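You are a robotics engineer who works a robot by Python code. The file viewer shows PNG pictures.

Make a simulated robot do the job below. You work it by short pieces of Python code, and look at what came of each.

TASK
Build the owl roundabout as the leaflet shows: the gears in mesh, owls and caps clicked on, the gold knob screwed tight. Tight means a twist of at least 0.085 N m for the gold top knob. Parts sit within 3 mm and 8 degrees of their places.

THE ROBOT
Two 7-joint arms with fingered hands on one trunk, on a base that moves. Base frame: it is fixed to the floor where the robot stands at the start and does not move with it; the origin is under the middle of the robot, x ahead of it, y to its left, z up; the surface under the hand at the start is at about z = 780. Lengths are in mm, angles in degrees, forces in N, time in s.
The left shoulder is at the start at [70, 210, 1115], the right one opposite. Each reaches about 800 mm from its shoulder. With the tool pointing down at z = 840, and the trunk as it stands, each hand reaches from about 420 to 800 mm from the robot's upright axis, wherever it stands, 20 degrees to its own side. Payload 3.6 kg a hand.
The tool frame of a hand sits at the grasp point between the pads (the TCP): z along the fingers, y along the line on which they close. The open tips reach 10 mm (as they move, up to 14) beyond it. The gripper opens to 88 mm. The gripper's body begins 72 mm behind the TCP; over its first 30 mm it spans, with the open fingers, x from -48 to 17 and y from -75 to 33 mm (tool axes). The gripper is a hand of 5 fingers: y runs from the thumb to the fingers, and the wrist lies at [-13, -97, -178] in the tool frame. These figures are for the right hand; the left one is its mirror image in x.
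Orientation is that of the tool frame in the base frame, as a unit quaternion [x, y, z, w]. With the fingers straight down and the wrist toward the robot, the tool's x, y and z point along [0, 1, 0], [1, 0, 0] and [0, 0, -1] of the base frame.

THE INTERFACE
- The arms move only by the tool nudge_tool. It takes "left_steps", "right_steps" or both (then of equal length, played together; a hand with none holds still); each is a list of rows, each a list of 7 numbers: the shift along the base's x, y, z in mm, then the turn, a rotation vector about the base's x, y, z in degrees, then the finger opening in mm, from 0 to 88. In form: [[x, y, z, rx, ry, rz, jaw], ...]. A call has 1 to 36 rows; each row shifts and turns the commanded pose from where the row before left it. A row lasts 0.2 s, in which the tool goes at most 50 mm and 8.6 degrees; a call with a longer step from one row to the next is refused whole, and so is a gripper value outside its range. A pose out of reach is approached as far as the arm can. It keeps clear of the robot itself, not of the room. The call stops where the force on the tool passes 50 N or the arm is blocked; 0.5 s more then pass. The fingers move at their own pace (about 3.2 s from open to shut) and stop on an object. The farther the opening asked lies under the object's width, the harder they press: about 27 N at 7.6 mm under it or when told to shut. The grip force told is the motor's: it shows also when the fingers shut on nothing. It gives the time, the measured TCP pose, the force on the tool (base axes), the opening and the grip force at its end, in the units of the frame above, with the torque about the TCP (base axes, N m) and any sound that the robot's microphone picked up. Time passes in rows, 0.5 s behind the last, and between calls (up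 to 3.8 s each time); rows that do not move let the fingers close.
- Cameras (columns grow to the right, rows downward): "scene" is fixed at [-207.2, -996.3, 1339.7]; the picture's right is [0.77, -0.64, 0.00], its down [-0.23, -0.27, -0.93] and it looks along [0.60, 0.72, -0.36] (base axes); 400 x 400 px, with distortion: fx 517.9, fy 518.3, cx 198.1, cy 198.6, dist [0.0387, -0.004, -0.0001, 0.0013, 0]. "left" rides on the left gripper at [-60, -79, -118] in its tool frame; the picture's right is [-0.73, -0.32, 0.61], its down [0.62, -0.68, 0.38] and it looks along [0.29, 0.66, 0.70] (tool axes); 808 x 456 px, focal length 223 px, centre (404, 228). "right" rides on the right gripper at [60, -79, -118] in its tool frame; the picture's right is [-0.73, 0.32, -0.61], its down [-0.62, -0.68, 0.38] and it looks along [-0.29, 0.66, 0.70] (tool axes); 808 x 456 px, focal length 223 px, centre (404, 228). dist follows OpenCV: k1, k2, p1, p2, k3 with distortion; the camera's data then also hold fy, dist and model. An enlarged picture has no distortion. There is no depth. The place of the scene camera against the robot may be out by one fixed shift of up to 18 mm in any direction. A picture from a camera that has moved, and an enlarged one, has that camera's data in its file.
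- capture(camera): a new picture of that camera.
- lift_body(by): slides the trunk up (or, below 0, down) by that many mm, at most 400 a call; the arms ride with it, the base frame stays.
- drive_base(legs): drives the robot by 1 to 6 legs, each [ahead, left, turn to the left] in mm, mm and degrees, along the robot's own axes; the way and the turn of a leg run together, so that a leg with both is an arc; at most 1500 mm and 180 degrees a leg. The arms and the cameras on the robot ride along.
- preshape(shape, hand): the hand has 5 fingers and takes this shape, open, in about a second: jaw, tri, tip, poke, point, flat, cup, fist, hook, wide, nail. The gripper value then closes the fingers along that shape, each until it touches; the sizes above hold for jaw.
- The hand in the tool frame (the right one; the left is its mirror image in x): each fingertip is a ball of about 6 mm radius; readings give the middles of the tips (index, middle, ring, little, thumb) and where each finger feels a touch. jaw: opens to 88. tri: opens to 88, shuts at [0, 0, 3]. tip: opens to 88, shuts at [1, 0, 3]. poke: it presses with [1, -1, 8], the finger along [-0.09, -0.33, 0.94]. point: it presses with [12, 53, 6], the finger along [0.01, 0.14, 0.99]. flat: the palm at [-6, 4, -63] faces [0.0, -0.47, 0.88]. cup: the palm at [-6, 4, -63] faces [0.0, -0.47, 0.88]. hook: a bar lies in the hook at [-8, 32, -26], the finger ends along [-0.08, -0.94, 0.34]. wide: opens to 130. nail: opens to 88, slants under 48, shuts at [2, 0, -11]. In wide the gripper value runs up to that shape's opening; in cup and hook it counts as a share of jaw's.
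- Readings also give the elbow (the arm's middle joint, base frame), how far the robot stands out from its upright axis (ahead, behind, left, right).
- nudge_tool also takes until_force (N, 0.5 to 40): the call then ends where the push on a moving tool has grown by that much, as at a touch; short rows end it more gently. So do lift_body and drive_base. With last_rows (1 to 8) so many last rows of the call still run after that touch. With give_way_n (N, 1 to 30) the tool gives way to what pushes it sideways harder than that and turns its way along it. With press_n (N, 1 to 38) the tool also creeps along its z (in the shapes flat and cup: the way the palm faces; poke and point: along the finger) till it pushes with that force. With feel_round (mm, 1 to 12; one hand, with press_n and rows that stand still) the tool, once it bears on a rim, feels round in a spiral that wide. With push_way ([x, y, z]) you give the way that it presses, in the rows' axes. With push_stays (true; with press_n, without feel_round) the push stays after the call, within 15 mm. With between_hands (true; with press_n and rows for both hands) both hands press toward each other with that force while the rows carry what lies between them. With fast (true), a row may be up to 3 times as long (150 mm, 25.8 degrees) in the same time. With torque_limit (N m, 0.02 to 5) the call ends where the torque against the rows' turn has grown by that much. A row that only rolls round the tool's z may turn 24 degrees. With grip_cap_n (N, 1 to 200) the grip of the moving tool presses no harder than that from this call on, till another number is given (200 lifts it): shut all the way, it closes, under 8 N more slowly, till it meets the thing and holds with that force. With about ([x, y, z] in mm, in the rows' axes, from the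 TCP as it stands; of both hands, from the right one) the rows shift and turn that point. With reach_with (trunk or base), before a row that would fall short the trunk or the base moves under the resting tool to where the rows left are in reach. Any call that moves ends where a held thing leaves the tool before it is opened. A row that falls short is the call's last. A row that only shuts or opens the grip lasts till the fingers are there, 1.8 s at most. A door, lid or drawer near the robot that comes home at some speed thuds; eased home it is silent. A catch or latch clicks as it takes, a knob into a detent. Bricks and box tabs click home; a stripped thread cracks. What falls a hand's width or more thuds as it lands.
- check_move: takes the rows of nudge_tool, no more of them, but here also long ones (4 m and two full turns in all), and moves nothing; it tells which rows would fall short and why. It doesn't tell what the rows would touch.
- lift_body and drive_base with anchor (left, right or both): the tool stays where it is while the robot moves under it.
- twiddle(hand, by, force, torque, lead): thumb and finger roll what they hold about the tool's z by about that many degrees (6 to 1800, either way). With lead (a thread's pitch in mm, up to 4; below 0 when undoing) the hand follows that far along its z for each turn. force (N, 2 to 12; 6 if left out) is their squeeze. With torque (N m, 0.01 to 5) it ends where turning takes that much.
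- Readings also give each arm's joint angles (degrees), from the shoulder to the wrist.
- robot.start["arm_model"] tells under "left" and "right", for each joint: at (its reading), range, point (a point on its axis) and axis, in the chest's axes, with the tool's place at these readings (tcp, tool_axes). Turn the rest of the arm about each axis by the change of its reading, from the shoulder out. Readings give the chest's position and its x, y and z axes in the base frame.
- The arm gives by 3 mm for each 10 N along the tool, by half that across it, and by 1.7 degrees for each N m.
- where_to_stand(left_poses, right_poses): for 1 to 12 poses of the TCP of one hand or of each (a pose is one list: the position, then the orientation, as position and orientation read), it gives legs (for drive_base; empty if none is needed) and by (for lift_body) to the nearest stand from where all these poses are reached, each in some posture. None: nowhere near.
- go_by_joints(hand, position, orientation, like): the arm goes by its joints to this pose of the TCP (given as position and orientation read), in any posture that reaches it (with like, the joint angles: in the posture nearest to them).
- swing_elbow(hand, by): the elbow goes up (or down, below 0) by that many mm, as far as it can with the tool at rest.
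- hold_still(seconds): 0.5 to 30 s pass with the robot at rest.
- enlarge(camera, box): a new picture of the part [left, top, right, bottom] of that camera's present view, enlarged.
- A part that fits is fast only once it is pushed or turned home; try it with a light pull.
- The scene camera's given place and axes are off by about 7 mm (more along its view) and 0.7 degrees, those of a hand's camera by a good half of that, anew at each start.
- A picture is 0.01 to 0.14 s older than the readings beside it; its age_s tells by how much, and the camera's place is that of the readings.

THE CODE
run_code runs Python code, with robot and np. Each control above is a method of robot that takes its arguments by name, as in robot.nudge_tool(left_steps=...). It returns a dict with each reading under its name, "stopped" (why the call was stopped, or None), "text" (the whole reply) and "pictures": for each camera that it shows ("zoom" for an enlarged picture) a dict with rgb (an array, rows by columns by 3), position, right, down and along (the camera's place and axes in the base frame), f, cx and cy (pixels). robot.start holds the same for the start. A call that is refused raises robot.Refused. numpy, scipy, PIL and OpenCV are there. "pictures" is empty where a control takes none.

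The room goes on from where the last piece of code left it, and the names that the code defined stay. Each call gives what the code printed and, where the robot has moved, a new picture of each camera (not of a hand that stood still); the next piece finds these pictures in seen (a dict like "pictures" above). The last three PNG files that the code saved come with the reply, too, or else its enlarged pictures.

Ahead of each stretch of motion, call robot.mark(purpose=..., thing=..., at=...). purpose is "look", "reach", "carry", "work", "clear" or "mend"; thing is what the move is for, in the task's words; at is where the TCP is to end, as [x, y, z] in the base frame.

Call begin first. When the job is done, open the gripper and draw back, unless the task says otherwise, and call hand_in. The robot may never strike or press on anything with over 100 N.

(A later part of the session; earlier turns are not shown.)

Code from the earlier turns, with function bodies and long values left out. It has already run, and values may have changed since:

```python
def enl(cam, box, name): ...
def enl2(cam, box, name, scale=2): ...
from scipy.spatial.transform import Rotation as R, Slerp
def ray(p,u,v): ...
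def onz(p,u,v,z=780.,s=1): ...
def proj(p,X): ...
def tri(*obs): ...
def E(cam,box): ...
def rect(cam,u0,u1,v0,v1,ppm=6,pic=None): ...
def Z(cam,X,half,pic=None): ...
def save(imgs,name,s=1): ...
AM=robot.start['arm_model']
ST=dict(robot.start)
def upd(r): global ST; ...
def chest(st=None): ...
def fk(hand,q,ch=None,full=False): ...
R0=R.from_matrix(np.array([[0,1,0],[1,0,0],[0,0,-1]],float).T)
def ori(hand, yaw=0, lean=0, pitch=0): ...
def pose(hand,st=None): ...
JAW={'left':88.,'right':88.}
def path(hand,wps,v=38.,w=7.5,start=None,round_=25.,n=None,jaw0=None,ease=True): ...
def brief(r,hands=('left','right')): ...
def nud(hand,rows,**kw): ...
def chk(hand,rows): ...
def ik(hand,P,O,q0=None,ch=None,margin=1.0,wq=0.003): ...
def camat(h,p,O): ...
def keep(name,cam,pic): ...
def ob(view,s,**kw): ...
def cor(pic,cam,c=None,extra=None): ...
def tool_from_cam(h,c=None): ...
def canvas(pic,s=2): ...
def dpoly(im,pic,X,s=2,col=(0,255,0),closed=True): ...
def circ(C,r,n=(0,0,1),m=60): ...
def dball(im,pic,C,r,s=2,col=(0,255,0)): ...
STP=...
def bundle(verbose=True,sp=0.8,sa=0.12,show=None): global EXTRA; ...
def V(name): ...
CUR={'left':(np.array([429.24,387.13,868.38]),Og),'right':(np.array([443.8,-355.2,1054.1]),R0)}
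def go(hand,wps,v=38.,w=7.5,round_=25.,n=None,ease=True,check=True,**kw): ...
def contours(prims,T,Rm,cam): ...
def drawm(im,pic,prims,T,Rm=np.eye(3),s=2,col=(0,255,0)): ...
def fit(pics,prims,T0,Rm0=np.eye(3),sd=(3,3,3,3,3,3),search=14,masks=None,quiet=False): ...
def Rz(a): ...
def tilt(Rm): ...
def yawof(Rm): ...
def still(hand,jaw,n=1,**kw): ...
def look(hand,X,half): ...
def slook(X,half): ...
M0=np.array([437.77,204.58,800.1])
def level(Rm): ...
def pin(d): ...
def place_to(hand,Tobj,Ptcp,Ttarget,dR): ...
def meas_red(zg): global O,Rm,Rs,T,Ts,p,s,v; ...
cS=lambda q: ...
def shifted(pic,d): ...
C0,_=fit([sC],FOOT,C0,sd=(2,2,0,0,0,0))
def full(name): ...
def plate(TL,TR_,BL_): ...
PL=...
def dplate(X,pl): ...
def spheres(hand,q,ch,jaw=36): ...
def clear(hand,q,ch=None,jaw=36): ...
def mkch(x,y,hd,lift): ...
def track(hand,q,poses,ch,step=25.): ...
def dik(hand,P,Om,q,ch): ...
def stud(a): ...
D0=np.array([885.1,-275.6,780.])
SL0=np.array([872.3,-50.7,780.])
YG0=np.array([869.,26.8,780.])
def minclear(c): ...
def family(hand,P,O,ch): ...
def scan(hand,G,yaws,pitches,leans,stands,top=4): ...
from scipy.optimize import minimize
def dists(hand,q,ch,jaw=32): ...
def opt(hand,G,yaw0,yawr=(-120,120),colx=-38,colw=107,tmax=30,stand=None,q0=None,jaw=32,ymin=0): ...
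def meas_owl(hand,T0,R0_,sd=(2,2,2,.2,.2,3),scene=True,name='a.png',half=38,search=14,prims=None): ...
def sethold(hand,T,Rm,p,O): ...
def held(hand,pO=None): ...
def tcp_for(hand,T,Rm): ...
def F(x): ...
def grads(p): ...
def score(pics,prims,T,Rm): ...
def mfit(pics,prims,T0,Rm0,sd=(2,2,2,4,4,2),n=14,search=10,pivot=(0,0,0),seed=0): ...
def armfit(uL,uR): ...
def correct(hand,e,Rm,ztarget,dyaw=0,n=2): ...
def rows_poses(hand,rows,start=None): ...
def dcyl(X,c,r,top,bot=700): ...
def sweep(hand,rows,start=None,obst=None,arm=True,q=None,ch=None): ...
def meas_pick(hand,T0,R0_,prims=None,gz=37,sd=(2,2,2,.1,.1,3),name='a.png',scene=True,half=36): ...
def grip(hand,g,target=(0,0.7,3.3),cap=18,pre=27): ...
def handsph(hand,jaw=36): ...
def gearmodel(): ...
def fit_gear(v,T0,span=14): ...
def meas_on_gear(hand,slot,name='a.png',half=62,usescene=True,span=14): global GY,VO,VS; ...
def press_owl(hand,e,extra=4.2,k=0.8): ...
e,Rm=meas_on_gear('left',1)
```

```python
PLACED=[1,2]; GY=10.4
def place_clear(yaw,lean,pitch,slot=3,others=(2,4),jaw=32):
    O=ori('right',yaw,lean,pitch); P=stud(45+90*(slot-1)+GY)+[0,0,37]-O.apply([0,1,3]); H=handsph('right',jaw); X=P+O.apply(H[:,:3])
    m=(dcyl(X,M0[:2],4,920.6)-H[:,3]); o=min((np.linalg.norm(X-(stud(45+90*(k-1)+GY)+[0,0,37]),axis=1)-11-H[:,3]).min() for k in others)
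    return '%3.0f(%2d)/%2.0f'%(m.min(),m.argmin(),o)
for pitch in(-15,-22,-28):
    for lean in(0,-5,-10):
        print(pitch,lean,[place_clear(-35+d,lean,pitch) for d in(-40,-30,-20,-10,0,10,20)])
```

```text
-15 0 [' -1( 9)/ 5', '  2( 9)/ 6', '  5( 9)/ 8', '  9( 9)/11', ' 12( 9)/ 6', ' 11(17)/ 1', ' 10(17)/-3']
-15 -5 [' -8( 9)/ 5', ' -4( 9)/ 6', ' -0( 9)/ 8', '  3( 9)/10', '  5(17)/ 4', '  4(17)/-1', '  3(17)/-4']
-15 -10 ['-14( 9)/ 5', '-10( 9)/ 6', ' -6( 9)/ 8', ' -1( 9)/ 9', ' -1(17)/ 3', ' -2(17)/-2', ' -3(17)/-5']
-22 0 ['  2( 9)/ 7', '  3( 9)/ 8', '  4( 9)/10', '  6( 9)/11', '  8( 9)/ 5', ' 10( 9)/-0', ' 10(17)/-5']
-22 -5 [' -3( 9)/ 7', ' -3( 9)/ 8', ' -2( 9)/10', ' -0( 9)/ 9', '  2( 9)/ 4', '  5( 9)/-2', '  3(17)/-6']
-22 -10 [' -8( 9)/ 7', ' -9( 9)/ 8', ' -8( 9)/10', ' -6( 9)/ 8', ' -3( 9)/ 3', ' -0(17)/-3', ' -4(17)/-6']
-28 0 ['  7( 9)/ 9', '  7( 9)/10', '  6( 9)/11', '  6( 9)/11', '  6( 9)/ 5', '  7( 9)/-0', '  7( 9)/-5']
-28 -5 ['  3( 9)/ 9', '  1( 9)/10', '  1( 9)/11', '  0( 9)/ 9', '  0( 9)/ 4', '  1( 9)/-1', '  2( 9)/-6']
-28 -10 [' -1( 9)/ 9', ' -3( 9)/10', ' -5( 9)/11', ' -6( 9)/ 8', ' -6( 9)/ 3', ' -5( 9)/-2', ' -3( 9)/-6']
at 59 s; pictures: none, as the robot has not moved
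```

```python
def dists(hand,q,ch,jaw=32):
    X,r,nm=spheres(hand,q,ch,jaw); D=[dplate(X,pl)-r for pl in PL.values()]+[(923-0.02*X[:,1])-X[:,0]-r]
    xe=775-(X[:23,2]-783)*0.2; dx=np.maximum(X[:23,0]-xe,0); dy=np.maximum(np.maximum(X[:23,1]-25,-231-X[:23,1]),0); dz=np.maximum(X[:23,2]-1020,0)
    D.append(np.sqrt(dx**2+dy**2+dz**2+1e-9)-r[:23])
    return np.concatenate(D)
def opt2(hand,G,ypl0,bnds,stand=None,q0=None,jaw=32,colx=-38,colw=107,sb=None,mg=6,edge=280,quiet=False):
    rg=np.array(AM[hand]['range']); st0=list(stand) if stand else [250,20,32,200]
    O=ori(hand,*ypl0)
    if q0 is None:
        q0=np.array([65,62,-125,62,120,-25,float(np.clip(-ypl0[0]+5,-160,160))])
    x0=np.r_[q0,st0,ypl0,0]
    def eq(x):
        ch=mkch(*x[7:11]); O=ori(hand,*x[11:14]); p,o=fk(hand,x[:7],ch); return np.r_[p+o@[0,1,3]-G,3*R.from_matrix(o@O.as_matrix().T).as_rotvec(degrees=True)]
    def ine(x):
        h=np.radians(x[9]); return np.r_[dists(hand,x[:7],mkch(*x[7:11]),jaw)-x[14],(999 if stand else edge)-(x[7]+colx*np.cos(h)+colw*abs(np.sin(h)))]
    b=[(a+mg,b_-mg) for a,b_ in rg]+([(s_,s_+1e-6) for s_ in stand] if stand else (sb or [(0,400),(-20,400),(0,60),(100,285)]))+list(bnds)+[(-100,100)]
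    s=minimize(lambda x:-x[14],x0,method='SLSQP',bounds=b,constraints=[{'type':'eq','fun':eq},{'type':'ineq','fun':ine}],options=dict(maxiter=300,ftol=1e-4))
    x=s.x; ch=mkch(*x[7:11])
    if not quiet: print('  clr %.1f'%x[14],'stand',x[7:11].round(),'ylp',x[11:14].round(),'q',x[:7].round(),'elbow',fk(hand,x[:7],ch,True)[2][3].round(),{k:v_ for k,v_ in clear(hand,x[:7],ch,jaw).items() if v_[0]<45},'eq %.1f'%np.abs(eq(x)).max())
    return x
print('C'); opt2('right',C0+[0,0,37],(125,0,-28),[(120,135),(0,5),(-32,0)])
print('D'); opt2('right',D0+[0,0,37],(110,0,-28),[(95,116),(0,5),(-32,0)]); opt2('right',D0+[0,0,37],(110,0,-28),[(95,116),(-3,5),(-36,0)])
print('sleeve'); 
for pm in(-15,-25): opt2('right',SL0+[0,0,38],(110,0,pm),[(60,150),(-5,20),(pm,0)])
print('yellow')
opt2('right',YG0+[0,0,18],(100,-14,-5),[(60,150),(-30,30),(-8,8)])
for y0,yr in((100,(60,150)),(-70,(-130,-30)),(0,(-30,60))): opt2('right',YG0+[0,0,18],(y0,12,-5),[yr,(12,30),(-8,8)])
```

```text
C
  clr 16.1 stand [234.  34.  41. 211.] ylp [135.   0. -32.] q [  66.   69. -135.   56.  142.  -36. -134.] elbow [ 690. -217. 1255.] {'owlleaf': (38, 'fore'), 'wall': (16, 'j6')} eq 0.0
D
  clr -6.6 stand [250.  20.  34. 197.] ylp [116.   0. -32.] q [  64.   63. -124.   48.  134.  -44. -115.] elbow [ 683. -258. 1228.] {'owlleaf': (41, 'fore'), 'kal': (29, 'cam'), 'wall': (-7, 'j6')} eq 0.0
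  clr 8.1 stand [241.  28.  37. 204.] ylp [116.  -3. -36.] q [  64.   66. -130.   51.  137.  -35. -117.] elbow [ 683. -241. 1241.] {'owlleaf': (37, 'fore'), 'kal': (33, 'cam'), 'wall': (8, 'j6')} eq 0.0
sleeve
  clr 8.8 stand [241.  24.  33. 200.] ylp [ 92.  -5. -12.] q [  67.   52. -118.   59.  141.  -30.  -87.] elbow [ 689. -208. 1223.] {'owlleaf': (32, 'fore'), 'wall': (9, 'l6'), 'wedge': (41, 'cam')} eq 0.0
  clr 8.9 stand [224.  34.  38. 211.] ylp [ 92.  -5. -20.] q [  70.   53. -131.   56.  147.  -29.  -87.] elbow [ 693. -159. 1242.] {'owlleaf': (40, 'fore'), 'wall': (9, 'hand'), 'wedge': (42, 'cam')} eq 0.0
yellow
  clr 24.2 stand [242. -20.  39. 129.] ylp [101. -14.  -8.] q [  87.   52. -141.   77.  158.  -14.  -98.] elbow [ 728. -192. 1213.] {'owlleaf': (24, 'fore'), 'wall': (24, 'l6'), 'wedge': (25, 'cam')} eq 0.0
  clr -5.2 stand [258. -20.  31. 100.] ylp [60. 12.  5.] q [  78.   53. -122.   76.  158.  -13.  -61.] elbow [ 710. -260. 1157.] {'owlleaf': (-5, 'fore'), 'wall': (-5, 'hand'), 'wedge': (24, 'cam')} eq 0.0
  clr -31.1 stand [ 94. 107.  54. 250.] ylp [-32.  25.  -2.] q [  33.   42. -133.    8.   60.    2.  155.] elbow [ 523.   19. 1151.] {'owlleaf': (-31, 'fore'), 'wall': (20, 'hand'), 'wedge': (-44, 'j6')} eq 0.0
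  clr 2.4 stand [239.  22.  41. 202.] ylp [33. 12. -2.] q [  72.   53. -141.   71.  119.   11.   11.] elbow [ 718. -153. 1236.] {'owlleaf': (2, 'fore'), 'wall': (2, 'hand'), 'wedge': (19, 'cam')} eq 0.0
at 59 s; pictures: none, as the robot has not moved
```

```python
ds=(-90,-75,-60,-45,-30,-15,0)
print(ds)
for pitch in(-22,-28,-33,-38):
    for lean in(0,-5,-10):
        print(pitch,lean,[place_clear(-35+d,lean,pitch,jaw=28) for d in ds])
for st in((250,10,33,200),(240,10,38,190),(240,10,38,160)):
    print(st)
    for yw in(80,95,110):
        opt2('right',C0+[0,0,37],(yw,-5,-28),[(yw-1,yw+1),(-8,5),(-30,0)],stand=st)
    for yw in(75,90,105):
        opt2('right',D0+[0,0,37],(yw,-5,-28),[(yw-1,yw+1),(-10,5),(-33,0)],stand=st)
    opt2('right',SL0+[0,0,38],(100,-10,-10),[(60,150),(-14,20),(-10,0)],stand=st)
    opt2('right',YG0+[0,0,18],(100,-14,-5),[(60,150),(-20,30),(-8,8)],stand=st,q0=np.array([80,50,-135,70,150,-15,-95.]))
```

```text
(-90, -75, -60, -45, -30, -15, 0)
-22 0 [' -3( 5)/16', ' -2( 5)/12', '  1( 9)/ 9', '  1( 9)/ 8', '  3( 9)/ 9', '  5( 9)/12', '  8( 9)/ 5']
-22 -5 [' -3( 5)/16', ' -2( 5)/12', ' -2( 9)/ 9', ' -3( 9)/ 8', ' -3( 9)/ 9', ' -1( 9)/12', '  2( 9)/ 4']
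-22 -10 [' -3( 5)/16', ' -3( 5)/12', ' -3( 9)/ 9', ' -7( 9)/ 8', ' -9( 9)/ 9', ' -7( 9)/11', ' -3( 9)/ 3']
-28 0 [' -0( 5)/17', '  1( 5)/13', '  4( 5)/11', '  7( 9)/10', '  7( 9)/11', '  6( 9)/13', '  6( 9)/ 5']
-28 -5 [' -0( 5)/17', '  0( 5)/14', '  3( 5)/11', '  3( 9)/10', '  1( 9)/11', '  0( 9)/12', '  0( 9)/ 4']
-28 -10 [' -0( 5)/17', ' -1( 5)/14', '  2( 5)/11', '  1( 9)/10', ' -3( 9)/11', ' -6( 9)/11', ' -6( 9)/ 3']
-33 0 ['  2( 5)/18', '  3( 5)/15', '  6( 5)/12', '  9( 5)/11', ' 11( 9)/12', '  9( 9)/13', '  7( 9)/ 5']
-33 -5 ['  2( 5)/18', '  3( 5)/15', '  5( 5)/12', '  8( 5)/11', '  6( 9)/12', '  3( 9)/12', '  1( 9)/ 4']
-33 -10 ['  3( 5)/18', '  2( 5)/15', '  3( 5)/12', '  6( 5)/11', '  3( 9)/12', ' -2( 9)/11', ' -5( 9)/ 3']
-38 0 ['  4( 2)/19', '  5( 2)/16', '  8( 2)/14', ' 10( 5)/13', ' 14( 5)/14', ' 13( 9)/13', '  9( 9)/ 6']
-38 -5 ['  4( 2)/19', '  5( 2)/16', '  7( 5)/14', '  9( 5)/13', ' 12( 5)/14', '  8( 9)/12', '  4( 9)/ 5']
-38 -10 ['  4( 2)/19', '  5( 5)/16', '  5( 5)/14', '  8( 5)/13', '  9( 9)/14', '  3( 9)/11', ' -2( 9)/ 2']
(250, 10, 33, 200)
  clr 15.9 stand [250.  10.  33. 200.] ylp [ 81.  -8. -14.] q [  63.   70. -121.   62.  158.  -27. -106.] elbow [ 663. -304. 1243.] {'owlleaf': (16, 'fore'), 'kal': (17, 'j6'), 'wall': (16, 'hand'), 'wedge': (41, 'cam')} eq 0.0
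  clr 24.7 stand [250.  10.  33. 200.] ylp [ 96.  -8. -30.] q [  70.   66. -127.   66.  119.  -29.  -83.] elbow [ 678. -285. 1249.] {'owlleaf': (28, 'fore'), 'wall': (25, 'hand'), 'wedge': (39, 'cam')} eq 0.0
  clr 28.4 stand [250.  10.  33. 200.] ylp [111.  -8. -30.] q [  77.   63. -141.   66.  136.  -27. -108.] elbow [ 687. -272. 1260.] {'owlleaf': (32, 'fore'), 'wall': (28, 'j6')} eq 0.0
  clr -2.3 stand [250.  10.  33. 200.] ylp [ 76. -10. -20.] q [  54.   70. -109.   55.  142.  -29.  -94.] elbow [ 657. -307. 1232.] {'owlleaf': (19, 'fore'), 'kal': (-2, 'j6'), 'wall': (-2, 'hand')} eq 0.0
  clr 6.1 stand [250.  10.  33. 200.] ylp [ 91. -10. -33.] q [  66.   66. -124.   59.  122.  -29.  -85.] elbow [ 675. -286. 1242.] {'owlleaf': (30, 'fore'), 'kal': (39, 'j6'), 'wall': (6, 'hand')} eq 0.0
  clr 17.0 stand [250.  10.  33. 200.] ylp [106. -10. -33.] q [  65.   67. -122.   60.  125.  -31. -103.] elbow [ 672. -292. 1242.] {'owlleaf': (27, 'fore'), 'kal': (29, 'cam'), 'wall': (17, 'hand')} eq 0.0
  clr 23.0 stand [250.  10.  33. 200.] ylp [102. -14. -10.] q [  65.   57. -115.   67.  140.  -23. -101.] elbow [ 693. -240. 1224.] {'owlleaf': (23, 'fore'), 'wall': (23, 'hand'), 'wedge': (33, 'cam')} eq 0.0
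  clr 19.6 stand [250.  10.  33. 200.] ylp [ 97. -11.  -8.] q [  69.   42. -126.   58.  158.  -20. -101.] elbow [ 708. -167. 1211.] {'owlleaf': (20, 'fore'), 'wall': (20, 'l6'), 'wedge': (27, 'cam')} eq 0.0
(240, 10, 38, 190)
  clr 15.8 stand [240.  10.  38. 190.] ylp [ 81.  -8. -15.] q [  58.   76. -116.   63.  158.  -28. -107.] elbow [ 662. -297. 1243.] {'owlleaf': (16, 'fore'), 'kal': (19, 'j6'), 'wall': (16, 'hand'), 'wedge': (41, 'cam')} eq 0.0
  clr 24.7 stand [240.  10.  38. 190.] ylp [ 96.  -8. -30.] q [  69.   73. -126.   68.  122.  -29.  -85.] elbow [ 676. -279. 1250.] {'owlleaf': (27, 'fore'), 'wall': (25, 'hand'), 'wedge': (39, 'cam')} eq 0.0
  clr 28.7 stand [240.  10.  38. 190.] ylp [111.  -8. -30.] q [  78.   71. -140.   67.  136.  -28. -109.] elbow [ 684. -268. 1259.] {'owlleaf': (31, 'fore'), 'wall': (29, 'l6')} eq 0.0
  clr -2.3 stand [240.  10.  38. 190.] ylp [ 76. -10. -20.] q [  51.   75. -109.   56.  150.  -29. -100.] elbow [ 660. -296. 1234.] {'owlleaf': (20, 'fore'), 'kal': (-2, 'j6'), 'wall': (-2, 'hand')} eq 0.0
  clr 6.1 stand [240.  10.  38. 190.] ylp [ 91. -10. -33.] q [  65.   73. -123.   60.  125.  -29.  -88.] elbow [ 674. -278. 1242.] {'owlleaf': (30, 'fore'), 'kal': (39, 'j6'), 'wall': (6, 'hand')} eq 0.0
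  clr 17.0 stand [240.  10.  38. 190.] ylp [106. -10. -33.] q [  63.   74. -121.   61.  128.  -31. -107.] elbow [ 671. -283. 1242.] {'owlleaf': (28, 'fore'), 'kal': (29, 'cam'), 'wall': (17, 'hand')} eq 0.0
  clr 23.0 stand [240.  10.  38. 190.] ylp [102. -14. -10.] q [  63.   64. -113.   70.  141.  -23. -103.] elbow [ 692. -237. 1225.] {'owlleaf': (23, 'fore'), 'wall': (23, 'hand'), 'wedge': (33, 'cam')} eq 0.0
  clr 20.6 stand [240.  10.  38. 190.] ylp [ 98. -11.  -8.] q [  69.   50. -125.   63.  158.  -19. -103.] elbow [ 711. -168. 1214.] {'owlleaf': (21, 'fore'), 'wall': (21, 'hand'), 'wedge': (27, 'cam')} eq 0.0
(240, 10, 38, 160)
  clr 15.8 stand [240.  10.  38. 160.] ylp [ 81.  -8. -15.] q [  81.   79. -139.   69.  158.  -27. -105.] elbow [ 662. -304. 1242.] {'owlleaf': (16, 'fore'), 'kal': (19, 'j6'), 'wall': (16, 'hand'), 'wedge': (41, 'cam')} eq 0.0
  clr 24.5 stand [240.  10.  38. 160.] ylp [ 96.  -8. -27.] q [  85.   76. -141.   72.  127.  -29.  -89.] elbow [ 673. -290. 1246.] {'owlleaf': (26, 'fore'), 'wall': (24, 'hand'), 'wedge': (43, 'cam')} eq 0.0
  clr 26.1 stand [240.  10.  38. 160.] ylp [111.  -8. -29.] q [  85.   76. -141.   73.  127.  -32. -103.] elbow [ 673. -289. 1246.] {'owlleaf': (26, 'fore'), 'wall': (26, 'j6')} eq 0.0
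  clr -2.3 stand [240.  10.  38. 160.] ylp [ 76. -10. -20.] q [  63.   80. -118.   63.  143.  -29.  -93.] elbow [ 655. -310. 1229.] {'owlleaf': (18, 'fore'), 'kal': (-2, 'j6'), 'wall': (-2, 'hand')} eq 0.0
  clr 6.1 stand [240.  10.  38. 160.] ylp [ 91. -10. -31.] q [  72.   78. -125.   66.  121.  -32.  -86.] elbow [ 665. -297. 1233.] {'owlleaf': (26, 'fore'), 'kal': (34, 'j6'), 'wall': (6, 'hand')} eq 0.0
  clr 17.0 stand [240.  10.  38. 160.] ylp [106. -10. -33.] q [  72.   78. -125.   67.  120.  -33. -100.] elbow [ 664. -300. 1234.] {'owlleaf': (24, 'fore'), 'kal': (29, 'cam'), 'wall': (17, 'hand')} eq 0.0
  clr 23.0 stand [240.  10.  38. 160.] ylp [102. -14. -10.] q [  74.   67. -122.   76.  139.  -23.  -98.] elbow [ 695. -246. 1222.] {'owlleaf': (23, 'fore'), 'wall': (23, 'hand'), 'wedge': (33, 'cam')} eq 0.0
  clr 22.0 stand [240.  10.  38. 160.] ylp [ 98. -12.  -8.] q [  78.   53. -133.   70.  158.  -17. -101.] elbow [ 717. -177. 1214.] {'owlleaf': (22, 'fore'), 'wall': (22, 'hand'), 'wedge': (26, 'cam')} eq 0.0
at 59 s; pictures: none, as the robot has not moved
```

```python
STAND=(250,10,33,200); chS=mkch(*STAND)
def Ry(b): return R.from_euler('y',b,degrees=True)
def simtrack(hand,q,poses,ch,jaw=32,step=20.,verbose=True):
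    q=np.array(q,float); out=[]
    for P,O in poses:
        p0,o0=fk(hand,q,ch); o0=R.from_matrix(o0); P=np.array(P,float)
        n=int(max(np.linalg.norm(P-p0)/step,np.degrees((O*o0.inv()).magnitude())/6,1))+1; sl=Slerp([0,1],R.concatenate([o0,O])); em=0; cm=(999,'')
        for t in np.linspace(0,1,n+1)[1:]:
            q,e_=dik(hand,p0+(P-p0)*t,sl(t).as_matrix(),q,ch); em=max(em,e_); cm=min(cm,minclear(clear(hand,q,ch,jaw)))
        out.append(q.copy())
        if verbose: print('  ',P.round(),'q',q.round(),'elb',fk(hand,q,ch,True)[2][3].round(),'err',round(em,1),cm)
    return out
OC=ori('right',106,-6,-28); PC=C0+[0,0,37]-OC.apply([0,1,3])
x=opt2('right',C0+[0,0,37],(106,-6,-28),[(106,106.01),(-6,-5.99),(-28,-27.99)],stand=STAND,mg=18)
Opl=R.from_euler('z',-175,degrees=True)*OC; Ppl=stud(225+GY)+[0,0,37]-Opl.apply([0,1,3])
def Zr(a): return R.from_euler('z',a,degrees=True)
up=[(PC+[-3,0,60],OC),(PC+[-15,0,140],Ry(-8)*OC),(PC+[-35,0,220],Ry(-18)*OC),([790,-215,1110],Ry(-26)*Zr(-8)*OC),([700,-150,1120],Ry(-24)*Zr(-35)*OC),([580,-40,1040],Ry(-12)*Zr(-85)*OC),([450,90,930],Zr(-140)*OC),(Ppl+[-8,-12,50],Opl),(Ppl,Opl)]
qs=simtrack('right',x[:7],up,chS)
```

```text
clr 20.3 stand [250.  10.  33. 200.] ylp [106.  -6. -28.] q [  71.   65. -129.   63.  131.  -32. -101.] elbow [ 680. -280. 1249.] {'owlleaf': (32, 'fore'), 'wall': (20, 'j6')} eq 0.0
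   [ 864. -234.  880.] q [  87.   73. -136.   76.  117.  -37.  -90.] elb [ 666. -313. 1290.] err 0.0 (20, 'wall:j6')
   [ 852. -234.  960.] q [ 107.   92. -136.   97.   88.  -48.  -72.] elb [ 602. -377. 1299.] err 0.0 (19, 'owlleaf:cam')
   [ 832. -234. 1040.] q [ 112.  108. -123.  115.   72.  -61.  -66.] elb [ 534. -412. 1275.] err 0.0 (40, 'owlleaf:hand')
   [ 790. -215. 1110.] q [ 114.  117. -112.  133.   65.  -71.  -51.] elb [ 490. -423. 1257.] err 0.0 (42, 'owlleaf:hand')
   [ 700. -150. 1120.] q [ 116.  110. -113.  144.   65.  -81.   -7.] elb [ 528. -414. 1271.] err 38.5 (44, 'owlleaf:hand')
   [ 580.  -40. 1040.] q [ 105.   53. -132.  144.   61.  -81.  104.] elb [ 714. -215. 1351.] err 60.5 (17, 'owlleaf:hand')
   [450.  90. 930.] q [  72.   26. -117.  130.   61.  -81.  172.] elb [ 706.  -74. 1213.] err 32.8 (55, 'owlleaf:hand')
   [412. 166. 898.] q [ 40.  26. -90. 110.  54. -81. 172.] elb [ 633. -118. 1093.] err 104.1 (39, 'owlleaf:elbow')
   [420. 178. 848.] q [ 33.  20. -88. 101.  46. -81. 172.] elb [ 602. -106. 1067.] err 80.8 (46, 'owlleaf:elbow')
at 59 s; pictures: none, as the robot has not moved
```

```python
def postures(hand,P,O,ch,n=60,seed=0):
    rng=np.random.default_rng(seed); rg=np.array(AM[hand]['range']); out=[]
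    for i in range(n):
        q=rng.uniform(rg[:,0]*0.9,rg[:,1]*0.9)
        q,e_=ik(hand,P,O,q,ch,wq=1e-4)
        if e_<0.5: out.append(q)
    out.sort(key=lambda q:-min((q-rg[:,0]).min(),(rg[:,1]-q).min()))
    return out
for st in (STAND,(250,10,33,285)):
    print(st)
    for q in postures('right',Ppl,Opl,mkch(*st))[:8]: print('  ',q.round(),fk('right',q,mkch(*st),True)[2][3].round())
print('wide arc')
up2=up[:3]+[([805,-205,1110],Ry(-24)*Zr(-8)*OC),([770,-40,1120],Zr(20)*Ry(-26)*Zr(-50)*OC),([700,90,1110],Zr(40)*Ry(-26)*Zr(-100)*OC),([540,130,1000],Zr(65)*Ry(-15)*Zr(-185)*OC),([450,125,930],Zr(-155)*OC),(Ppl+[-8,-12,50],Opl),(Ppl,Opl)]
qs=simtrack('right',x[:7],up2,chS)
print('roll back')
for dxy in((-190,200),(-220,100),(-250,0),(-200,300)):
    ch2=mkch(250+dxy[0],10+dxy[1],33,200); print(dxy)
    Pa=np.array([805+dxy[0],-205+dxy[1],1110.]); Pb=Ppl+[-8,-25,60]
    simtrack('right',qs[3],[((Pa+Pb)/2,Ry(-12)*Zr(-90)*OC),(Pb,Opl),(Ppl,Opl)],ch2)
```

```text
(250, 10, 33, 200)
   [  74.   -4. -130.  106. -109.   62.   37.] [ 638.   63. 1213.]
   [  64.    3. -120.  106. -116.   75.   32.] [ 643.   24. 1166.]
   [  63.    4. -119.  106. -117.   76.   31.] [ 642.   20. 1162.]
   [  61.    5. -118.  106. -118.   78.   30.] [ 641.   14. 1154.]
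   [  60.    5. -117.  106. -119.   78.   30.] [ 641.   12. 1153.]
   [  60.    5. -117.  106. -119.   78.   30.] [ 641.   12. 1152.]
   [  59.    6. -116.  106. -119.   79.   29.] [ 640.    9. 1149.]
   [  59.    6. -116.  106. -120.   79.   29.] [ 640.    7. 1147.]
(250, 10, 33, 285)
   [  51.    3. -120.   89. -124.   70.   23.] [ 608.    4. 1195.]
   [  49.    4. -118.   89.   54.  -72. -158.] [ 606.   -2. 1189.]
   [  49.    4. -118.   89. -126.   72.   21.] [ 605.   -4. 1188.]
   [  49.    4. -118.   89. -126.   72.   21.] [ 605.   -4. 1188.]
   [  47.    5. -116.   89. -128.   73.   20.] [ 603.   -9. 1183.]
   [  44.    6. -112.   89. -131.   77.   18.] [ 597.  -22. 1171.]
   [  44.    6. -112.   89. -131.   77.   18.] [ 597.  -22. 1171.]
   [  44.    6. -111.   89. -131.   77.   17.] [ 597.  -23. 1171.]
wide arc
   [ 864. -234.  880.] q [  87.   73. -136.   76.  117.  -37.  -90.] elb [ 666. -313. 1290.] err 0.0 (20, 'wall:j6')
   [ 852. -234.  960.] q [ 107.   92. -136.   97.   88.  -48.  -72.] elb [ 602. -377. 1299.] err 0.0 (19, 'owlleaf:cam')
   [ 832. -234. 1040.] q [ 112.  108. -123.  115.   72.  -61.  -66.] elb [ 534. -412. 1275.] err 0.0 (40, 'owlleaf:hand')
   [ 805. -205. 1110.] q [ 115.  112. -114.  130.   67.  -71.  -50.] elb [ 515. -418. 1266.] err 0.0 (45, 'owlleaf:hand')
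   [ 770.  -40. 1120.] q [ 118.   86. -122.  138.   56.  -68.   12.] elb [ 627. -357. 1324.] err 0.0 (62, 'owlleaf:hand')
   [ 700.   90. 1110.] q [ 108.   58. -116.  139.   52.  -72.   74.] elb [ 705. -237. 1363.] err 0.0 (50, 'owlleaf:hand')
   [ 540.  130. 1000.] q [  88.   31. -117.  139.   53.  -81.  160.] elb [ 726.  -93. 1294.] err 0.2 (47, 'owlleaf:hand')
   [450. 125. 930.] q [  66.   27. -108.  122.   66.  -81.  172.] elb [ 698.  -83. 1190.] err 58.9 (78, 'owlleaf:elbow')
   [412. 166. 898.] q [ 39.  26. -89. 111.  54. -81. 172.] elb [ 633. -118. 1093.] err 104.0 (39, 'owlleaf:elbow')
   [420. 178. 848.] q [ 33.  20. -88. 101.  46. -81. 172.] elb [ 601. -106. 1067.] err 80.7 (47, 'owlleaf:elbow')
roll back
(-190, 200)
   [ 514.   74. 1009.] q [ 117.   98. -143.  140.   45.  -76.   66.] elb [ 389. -191. 1284.] err 0.0 (116, 'owlleaf:hand')
   [412. 153. 908.] q [  59.   69. -106.  133.   53.  -77.  172.] elb [ 476.  -99. 1239.] err 0.0 (133, 'owlleaf:hand')
   [420. 178. 848.] q [  52.   59. -104.  121.   50.  -73.  172.] elb [ 482.  -63. 1200.] err 0.0 (151, 'owlleaf:hand')
(-220, 100)
   [ 499.   24. 1009.] q [ 110.   80. -137.  135.   49.  -73.   79.] elb [ 426. -239. 1320.] err 0.2 (142, 'owlleaf:hand')
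   [412. 153. 908.] q [  63.   51. -101.  119.   63.  -81.  172.] elb [ 480. -111. 1215.] err 3.4 (146, 'owlleaf:hand')
   [420. 178. 848.] q [  59.   43. -102.  106.   60.  -76.  171.] elb [ 475.  -74. 1183.] err 0.0 (151, 'owlleaf:hand')
(-250, 0)
   [ 484.  -26. 1009.] q [ 104.   68. -129.  129.   54.  -72.   85.] elb [ 435. -286. 1330.] err 0.0 (159, 'owlleaf:hand')
   [412. 153. 908.] q [  77.   32. -111.  100.   77.  -74.  172.] elb [ 468. -100. 1242.] err 0.0 (159, 'owlleaf:hand')
   [420. 178. 848.] q [  70.   24. -112.   85.   76.  -69.  167.] elb [ 451.  -65. 1206.] err 0.0 (151, 'owlleaf:hand')
(-200, 300)
   [ 509.  124. 1009.] q [ 120.  114. -139.  138.   45.  -78.   47.] elb [ 307. -115. 1241.] err 0.2 (123, 'owlleaf:hand')
   [412. 153. 908.] q [  94.   89. -147.  135.   49.  -65.  158.] elb [ 409.  -72. 1293.] err 0.1 (138, 'owlleaf:hand')
   [420. 178. 848.] q [  81.   70. -145.  123.   46.  -54.  172.] elb [ 472.   -2. 1274.] err 0.1 (151, 'owlleaf:hand')
at 59 s; pictures: none, as the robot has not moved
```

```python
def lean_to(O,az,b):
    """tip the hand so that its wrist comes back against the azimuth az by b degrees"""
    return R.from_rotvec(-b*np.array([-np.sin(np.radians(az)),np.cos(np.radians(az)),0]),degrees=True)*O
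up2=up[:3]+[([810,-205,1110],lean_to(Zr(3)*OC,0,24)),([775,-40,1115],lean_to(Zr(30)*OC,35,24)),([700,80,1110],lean_to(Zr(65)*OC,70,24)),([550,125,1010],lean_to(Zr(120)*OC,110,18)),([440,125,930],lean_to(Zr(170)*OC,140,6)),(Ppl+[-6,-12,45],Opl),(Ppl,Opl)]
qs=simtrack('right',x[:7],up2,chS)
print('D')
OD=ori('right',104,-9,-33); PD=D0+[0,0,37]-OD.apply([0,1,3])
xD=opt2('right',D0+[0,0,37],(104,-9,-33),[(104,104.01),(-9,-8.99),(-33,-32.99)],stand=STAND,mg=18)
OplD=Zr(-61)*OD; PplD=stud(315+GY)+[0,0,37]-OplD.apply([0,1,3])
upD=[(PD+[-6,10,60],OD),(PD+[-25,25,140],Ry(-8)*OD),(PD+[-50,40,220],Ry(-18)*OD),([810,-205,1110],lean_to(OD,0,24)),([775,-40,1115],lean_to(Zr(-5)*OD,35,24)),([700,80,1110],lean_to(Zr(-15)*OD,70,24)),([560,150,1000],lean_to(Zr(-40)*OD,110,14)),(PplD+[14,-8,50],OplD),(PplD,OplD)]
qsD=simtrack('right',xD[:7],upD,chS)
# where the right hand should be before the drive (robot frame), and what the parked left camera sees
def to_robot(P,O,st): Rh=Zr(st[2]); return Rh.inv().apply(np.array(P,float)-[st[0],st[1],0]),Rh.inv()*O
Pr,Or_=to_robot([815,-225,1105],lean_to(OC,0,22),STAND); print(Pr)
simtrack('right',ST['right_joint angles'],[(Pr,Or_)],chest())
for P,O in(([400,330,1000],ori('left',-60)),([350,340,1010],ori('left',-75)),([380,300,1000],ori('left',-90))):
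    c=camat('left',P,O); print(c['position'],[proj(c,q_).round().tolist() for q_ in([-38,-107,266],[-38,107,266],[-38,-107,780],[-38,0,780])])
```

```text
[ 864. -234.  880.] q [  87.   73. -136.   76.  117.  -37.  -90.] elb [ 666. -313. 1290.] err 0.0 (20, 'wall:j6')
   [ 852. -234.  960.] q [ 107.   92. -136.   97.   88.  -48.  -72.] elb [ 602. -377. 1299.] err 0.0 (19, 'owlleaf:cam')
   [ 832. -234. 1040.] q [ 112.  108. -123.  115.   72.  -61.  -66.] elb [ 534. -412. 1275.] err 0.0 (40, 'owlleaf:hand')
   [ 810. -205. 1110.] q [ 114.  111. -113.  128.   70.  -71.  -62.] elb [ 519. -417. 1269.] err 0.0 (46, 'owlleaf:hand')
   [ 775.  -40. 1115.] q [ 115.   90. -119.  134.   76.  -61.  -61.] elb [ 612. -370. 1314.] err 0.0 (47, 'owlleaf:hand')
   [ 700.   80. 1110.] q [ 111.   69. -119.  135.   85.  -50.  -77.] elb [ 681. -290. 1352.] err 0.0 (40, 'owlleaf:hand')
   [ 550.  125. 1010.] q [  97.   42. -125.  137.   75.  -45. -103.] elb [ 727. -153. 1329.] err 0.0 (59, 'owlleaf:hand')
   [440. 125. 930.] q [  88.    9. -131.  130.   69.  -55. -122.] elb [ 690.   17. 1287.] err 0.0 (114, 'owlleaf:cam')
   [414. 166. 893.] q [  84.   -7. -131.  115.   76.  -59. -136.] elb [ 640.   82. 1267.] err 0.0 (169, 'owlleaf:elbow')
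   [420. 178. 848.] q [  79.   -8. -135.  106.   75.  -56. -141.] elb [ 629.   83. 1236.] err 0.0 (146, 'owlleaf:elbow')
D
  clr 14.7 stand [250.  10.  33. 200.] ylp [104.  -9. -33.] q [  65.   66. -123.   58.  125.  -32. -101.] elbow [ 673. -288. 1241.] {'owlleaf': (30, 'fore'), 'kal': (33, 'cam'), 'wall': (15, 'l6')} eq 0.0
   [ 878. -265.  880.] q [  82.   75. -129.   74.  108.  -37.  -86.] elb [ 659. -321. 1284.] err 0.0 (16, 'wall:l6')
   [ 859. -250.  960.] q [  97.   92. -127.   98.   80.  -47.  -66.] elb [ 600. -379. 1300.] err 0.0 (18, 'owlleaf:cam')
   [ 834. -235. 1040.] q [ 102.  106. -117.  118.   64.  -58.  -57.] elb [ 540. -412. 1291.] err 0.0 (39, 'owlleaf:cam')
   [ 810. -205. 1110.] q [ 106.  110. -108.  131.   62.  -69.  -51.] elb [ 523. -418. 1286.] err 0.0 (43, 'owlleaf:hand')
   [ 775.  -40. 1115.] q [ 107.   86. -112.  136.   62.  -65.  -15.] elb [ 626. -358. 1319.] err 0.0 (54, 'owlleaf:hand')
   [ 700.   80. 1110.] q [ 104.   65. -109.  136.   65.  -60.   18.] elb [ 693. -269. 1343.] err 0.0 (45, 'owlleaf:hand')
   [ 560.  150. 1000.] q [  85.   34. -109.  128.   60.  -67.   65.] elb [ 726. -109. 1283.] err 0.0 (51, 'owlleaf:hand')
   [478. 179. 898.] q [  69.   10. -113.  108.   58.  -81.   92.] elb [ 672.    4. 1198.] err 0.0 (93, 'owlleaf:elbow')
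   [464. 187. 848.] q [  64.    6. -116.   99.   54.  -77.   92.] elb [ 649.   15. 1168.] err 0.0 (79, 'owlleaf:elbow')
[ 345.86 -504.81 1105.  ]
   [ 346. -505. 1105.] q [ 26. 120. -52. 125.  85. -34. -55.] elb [  28. -486. 1445.] err 0.0 (337, 'owlleaf:hand')
[ 308.29  368.85 1118.  ] [[716.0, 164.0], [765.0, 238.0], [894.0, -119.0], [1000.0, -89.0]]
[ 271.47  401.26 1128.  ] [[615.0, 163.0], [665.0, 213.0], [630.0, -10.0], [680.0, 6.0]]
[ 320.   379.5 1118. ] [[575.0, 166.0], [634.0, 201.0], [557.0, 18.0], [605.0, 22.0]]
at 59 s; pictures: none, as the robot has not moved
```

```python
# right-camera views from here, for its calibration
keep('R1_a','right',E('right',[120,215,380,362])); keep('R1_b','right',E('right',[300,140,470,236])); keep('R1_t','right',E('right',[300,190,620,390]))
STP['R1']=[[443.0,-357.1,1252.0],list(ST['right_position'])]; rt1=ST['right_fingertips']
OBST={'mast':(M0[:2],4,920.6),'owlA':(stud(135+GY)[:2],11,855.6)}
P1,O1=CUR['left']; mid=(P1+[14,24,52],O1)
rows1=[[0,0,-1.8,0,0,0,0],[0,0,0,0,0,0,32]]+path('left',[(P1+[2,3,22],None,34),(mid[0],None,34)],start=(P1-[0,0,1.8],O1),v=22,round_=12,ease=False,jaw0=34)
PARK=(np.array([350,340,1010.]),ori('left',-75))
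rowsR=path('right',[(Pr+[1,-3,0],Or_,34)],start=(np.array([443.,-356,1253]),R0),v=38,w=7.4)
rowsL=path('left',[(PARK[0],PARK[1],34)],start=mid,n=len(rowsR))
sweep('left',rows1+rowsL); print(len(rowsR),len(rowsL))
robot.mark(purpose='clear',thing='owl',at=F(PARK[0]))
r=nud('left',rows1); assert not r['stopped']
robot.mark(purpose='reach',thing='owl',at=F(PC))
upd(robot.preshape(shape='tri',hand='right'))
t=robot.check_move(left_steps=rowsL,right_steps=rowsR)['text']; print(t); assert t.startswith('every row')
r=upd(robot.nudge_tool(left_steps=rowsL,right_steps=rowsR)); brief(r); JAW.update(left=34,right=34)
CUR['left']=PARK; CUR['right']=(Pr+[1,-3,0],Or_); print(r['stands out'],r['robot x, y, heading'])
```

```text
{'mast': (12.6, 10, 0.0), 'owlA': (9.7, 5, 1.3)} q end [ 109.   94. -132.  115.  116.  -51.  -71.] ik err 0.2
13 13
stopped: None | t 61.0
  left [466.7, 254.7, 903.6] [0.878, 0.478, -0.007, 0.005] F [0.7, -0.1, 0.0] T [-0.02, 0.01, 0.01] gap 32.4 grip 0.1
    tips [[-8.7, 23.1, 3.5], [8.2, 22.7, 3.3], [20.9, -6.7, -46.9], [30.9, -6.7, -52.0], [-0.8, -22.4, 3.1]] q [88.6, 59.3, -135.3, 104.3, 26.2, -14.2, 63.1] elbow [244.1, 463.3, 1293.4]
   * left joints allow a turn about the tool's z of : [10.0, -150.0]
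every row is in reach
left fingertips at the last pose, as now bent (base frame): [[349.0, 316.0, 1010.0], [364.0, 320.0, 1010.0], [369.0, 352.0, 1060.0], [378.0, 355.0, 1065.0], [344.0, 362.0, 1010.0]]
right fingertips at the last pose, as now bent (base frame): [[361.0, -471.0, 1075.0], [374.0, -474.0, 1080.0], [352.0, -487.0, 1150.0], [360.0, -489.0, 1158.0], [325.0, -545.0, 1131.0]]
stopped: None | t 65.8
  left [350.5, 340.9, 1013.3] [0.992, 0.13, -0.002, -0.002] F [0.5, -0.4, 0.7] T [0.0, 0.02, -0.02] gap 32.4 grip 0.1
    tips [[-8.7, 23.1, 3.5], [8.2, 22.7, 3.3], [20.9, -6.7, -46.9], [30.9, -6.7, -52.0], [0.1, -23.4, 3.1]] q [96.8, 93.5, -120.1, 114.9, 116.7, -50.9, -71.1] elbow [79.8, 518.5, 1300.1]
  right [346.5, -507.1, 1106.6] [0.168, 0.914, -0.322, 0.18] F [-0.1, 0.0, -0.7] T [-0.01, 0.0, 0.01] gap 33.7 grip 0.0
    tips [[6.8, 22.8, 3.3], [-8.0, 22.4, 3.5], [-20.8, -6.4, -47.1], [-31.1, -6.6, -51.3], [0.3, -23.2, 1.9]] q [25.8, 120.5, -51.9, 124.9, 85.7, -33.8, -54.7] elbow [28.4, -487.4, 1446.7]
   * left joints allow a turn about the tool's z of : [90.0, -110.0]
   * right joints allow a turn about the tool's z of : [100.0, -140.0]
[407.0, 267.0, 580.0, 552.0] [1.2, -3.0, 0.2]
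at 66 s; pictures: scene, right, left, 307_zoom.png, 308_zoom.png, 309_zoom.png
```

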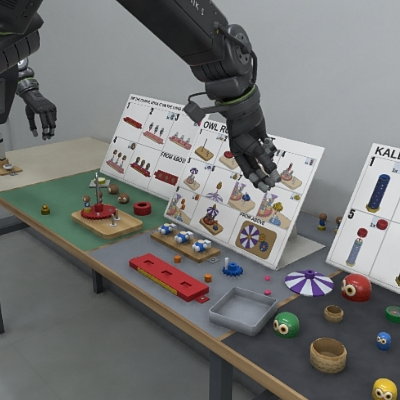

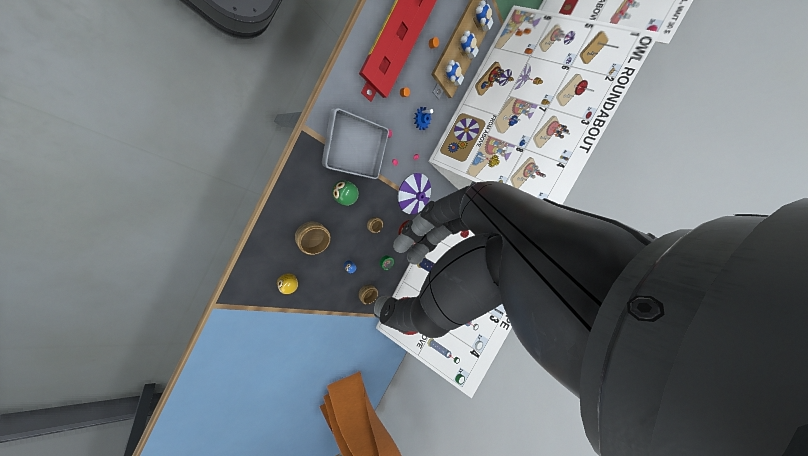

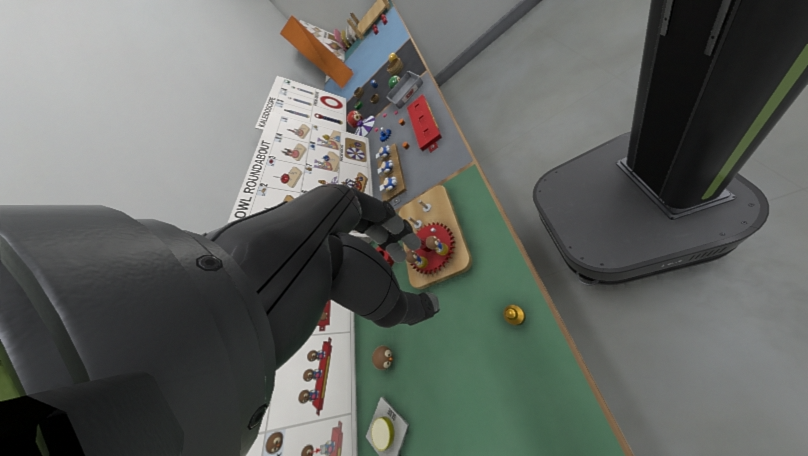

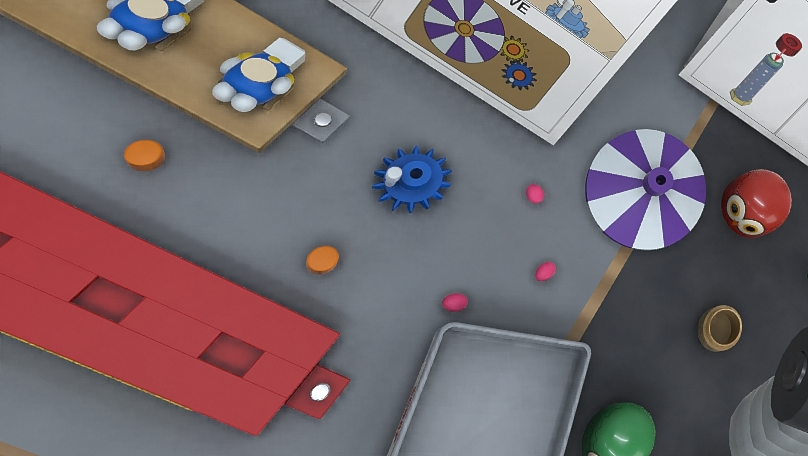

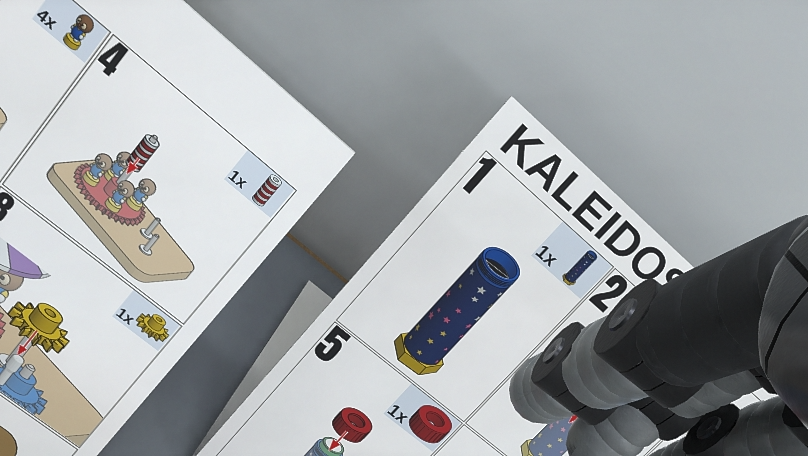

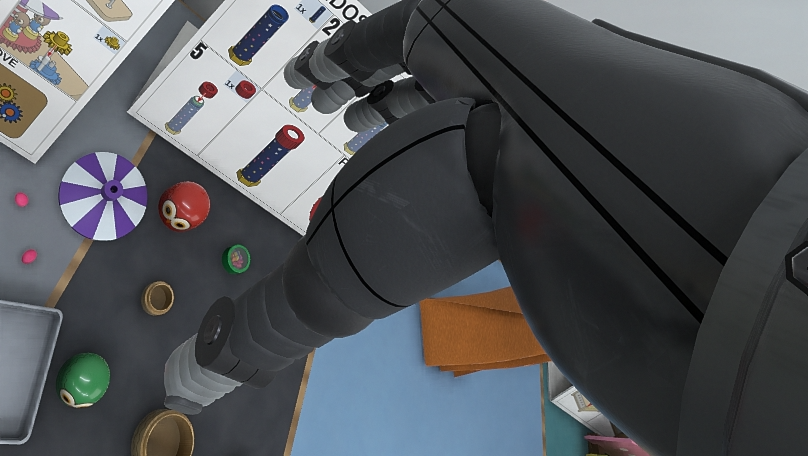

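```python
cl=cor(robot.capture(camera='left')['pictures']['left'],'left'); cr=robot.capture(camera='right')['pictures']['right']
print('leg foot',onz(cr,277,114,0),onz(cr,276,124,0))
for zb_ in(240,266,290): print('column',zb_,[onz(cl,u,v_,zb_).round() for u,v_ in((617,160),(672,217),(734,198),(627,158),(664,202),(684,208),(722,197))])
for u,v_ in((651,0),(735,0)):
    o,d=ray(cl,u,v_); print([(o+d*(x_-o[0])/d[0]).round() for x_ in(-30,-50,-70)])
a=keep('R2_a','right',E('right',[270,20,606,210])); b=keep('R2_t','right',E('right',[290,195,540,336])); c_=keep('R2_b','right',E('right',[400,0,790,220]))
STP['R2']=[list(ST['right_position']),list(CUR['right'][0])]; rt2=ST['right_fingertips']
s1=keep('S_parts','scene',E('scene',[165,235,275,345])); s2=keep('S_can','scene',E('scene',[255,245,335,325])); s3=keep('S_rt2','scene',E('scene',[225,125,305,205])); s4=keep('S_top','scene',E('scene',[310,115,390,195]))
save(a,'a.png',2); save([b,c_],'b.png',1); save([np.vstack([s1['rgb'],s2['rgb']]),np.vstack([s3['rgb'],s4['rgb']])],'c.png',2)
```

```text
leg foot [ 380.18 -342.3     0.  ] [ 394.09 -381.22    0.  ]
column 240 [array([ -63., -139.,  240.]), array([-60., 109., 240.]), array([-180.,  113.,  240.]), array([ -87., -130.,  240.]), array([-72.,  59., 240.]), array([-94.,  96., 240.]), array([-166.,  101.,  240.])]
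column 266 [array([ -54., -124.,  266.]), array([-50., 117., 266.]), array([-167.,  121.,  266.]), array([ -76., -115.,  266.]), array([-62.,  69., 266.]), array([-83., 104., 266.]), array([-153.,  109.,  266.])]
column 290 [array([ -45., -109.,  290.]), array([-42., 125., 290.]), array([-155.,  129.,  290.]), array([ -67., -101.,  290.]), array([-53.,  78., 290.]), array([-73., 113., 290.]), array([-142.,  117.,  290.])]
[array([-30., -47., 795.]), array([-50., -77., 772.]), array([ -70., -107.,  750.])]
[array([-30.,  80., 824.]), array([-50.,  59., 803.]), array([-70.,  38., 783.])]
at 66 s; pictures: a.png, b.png, c.png
```

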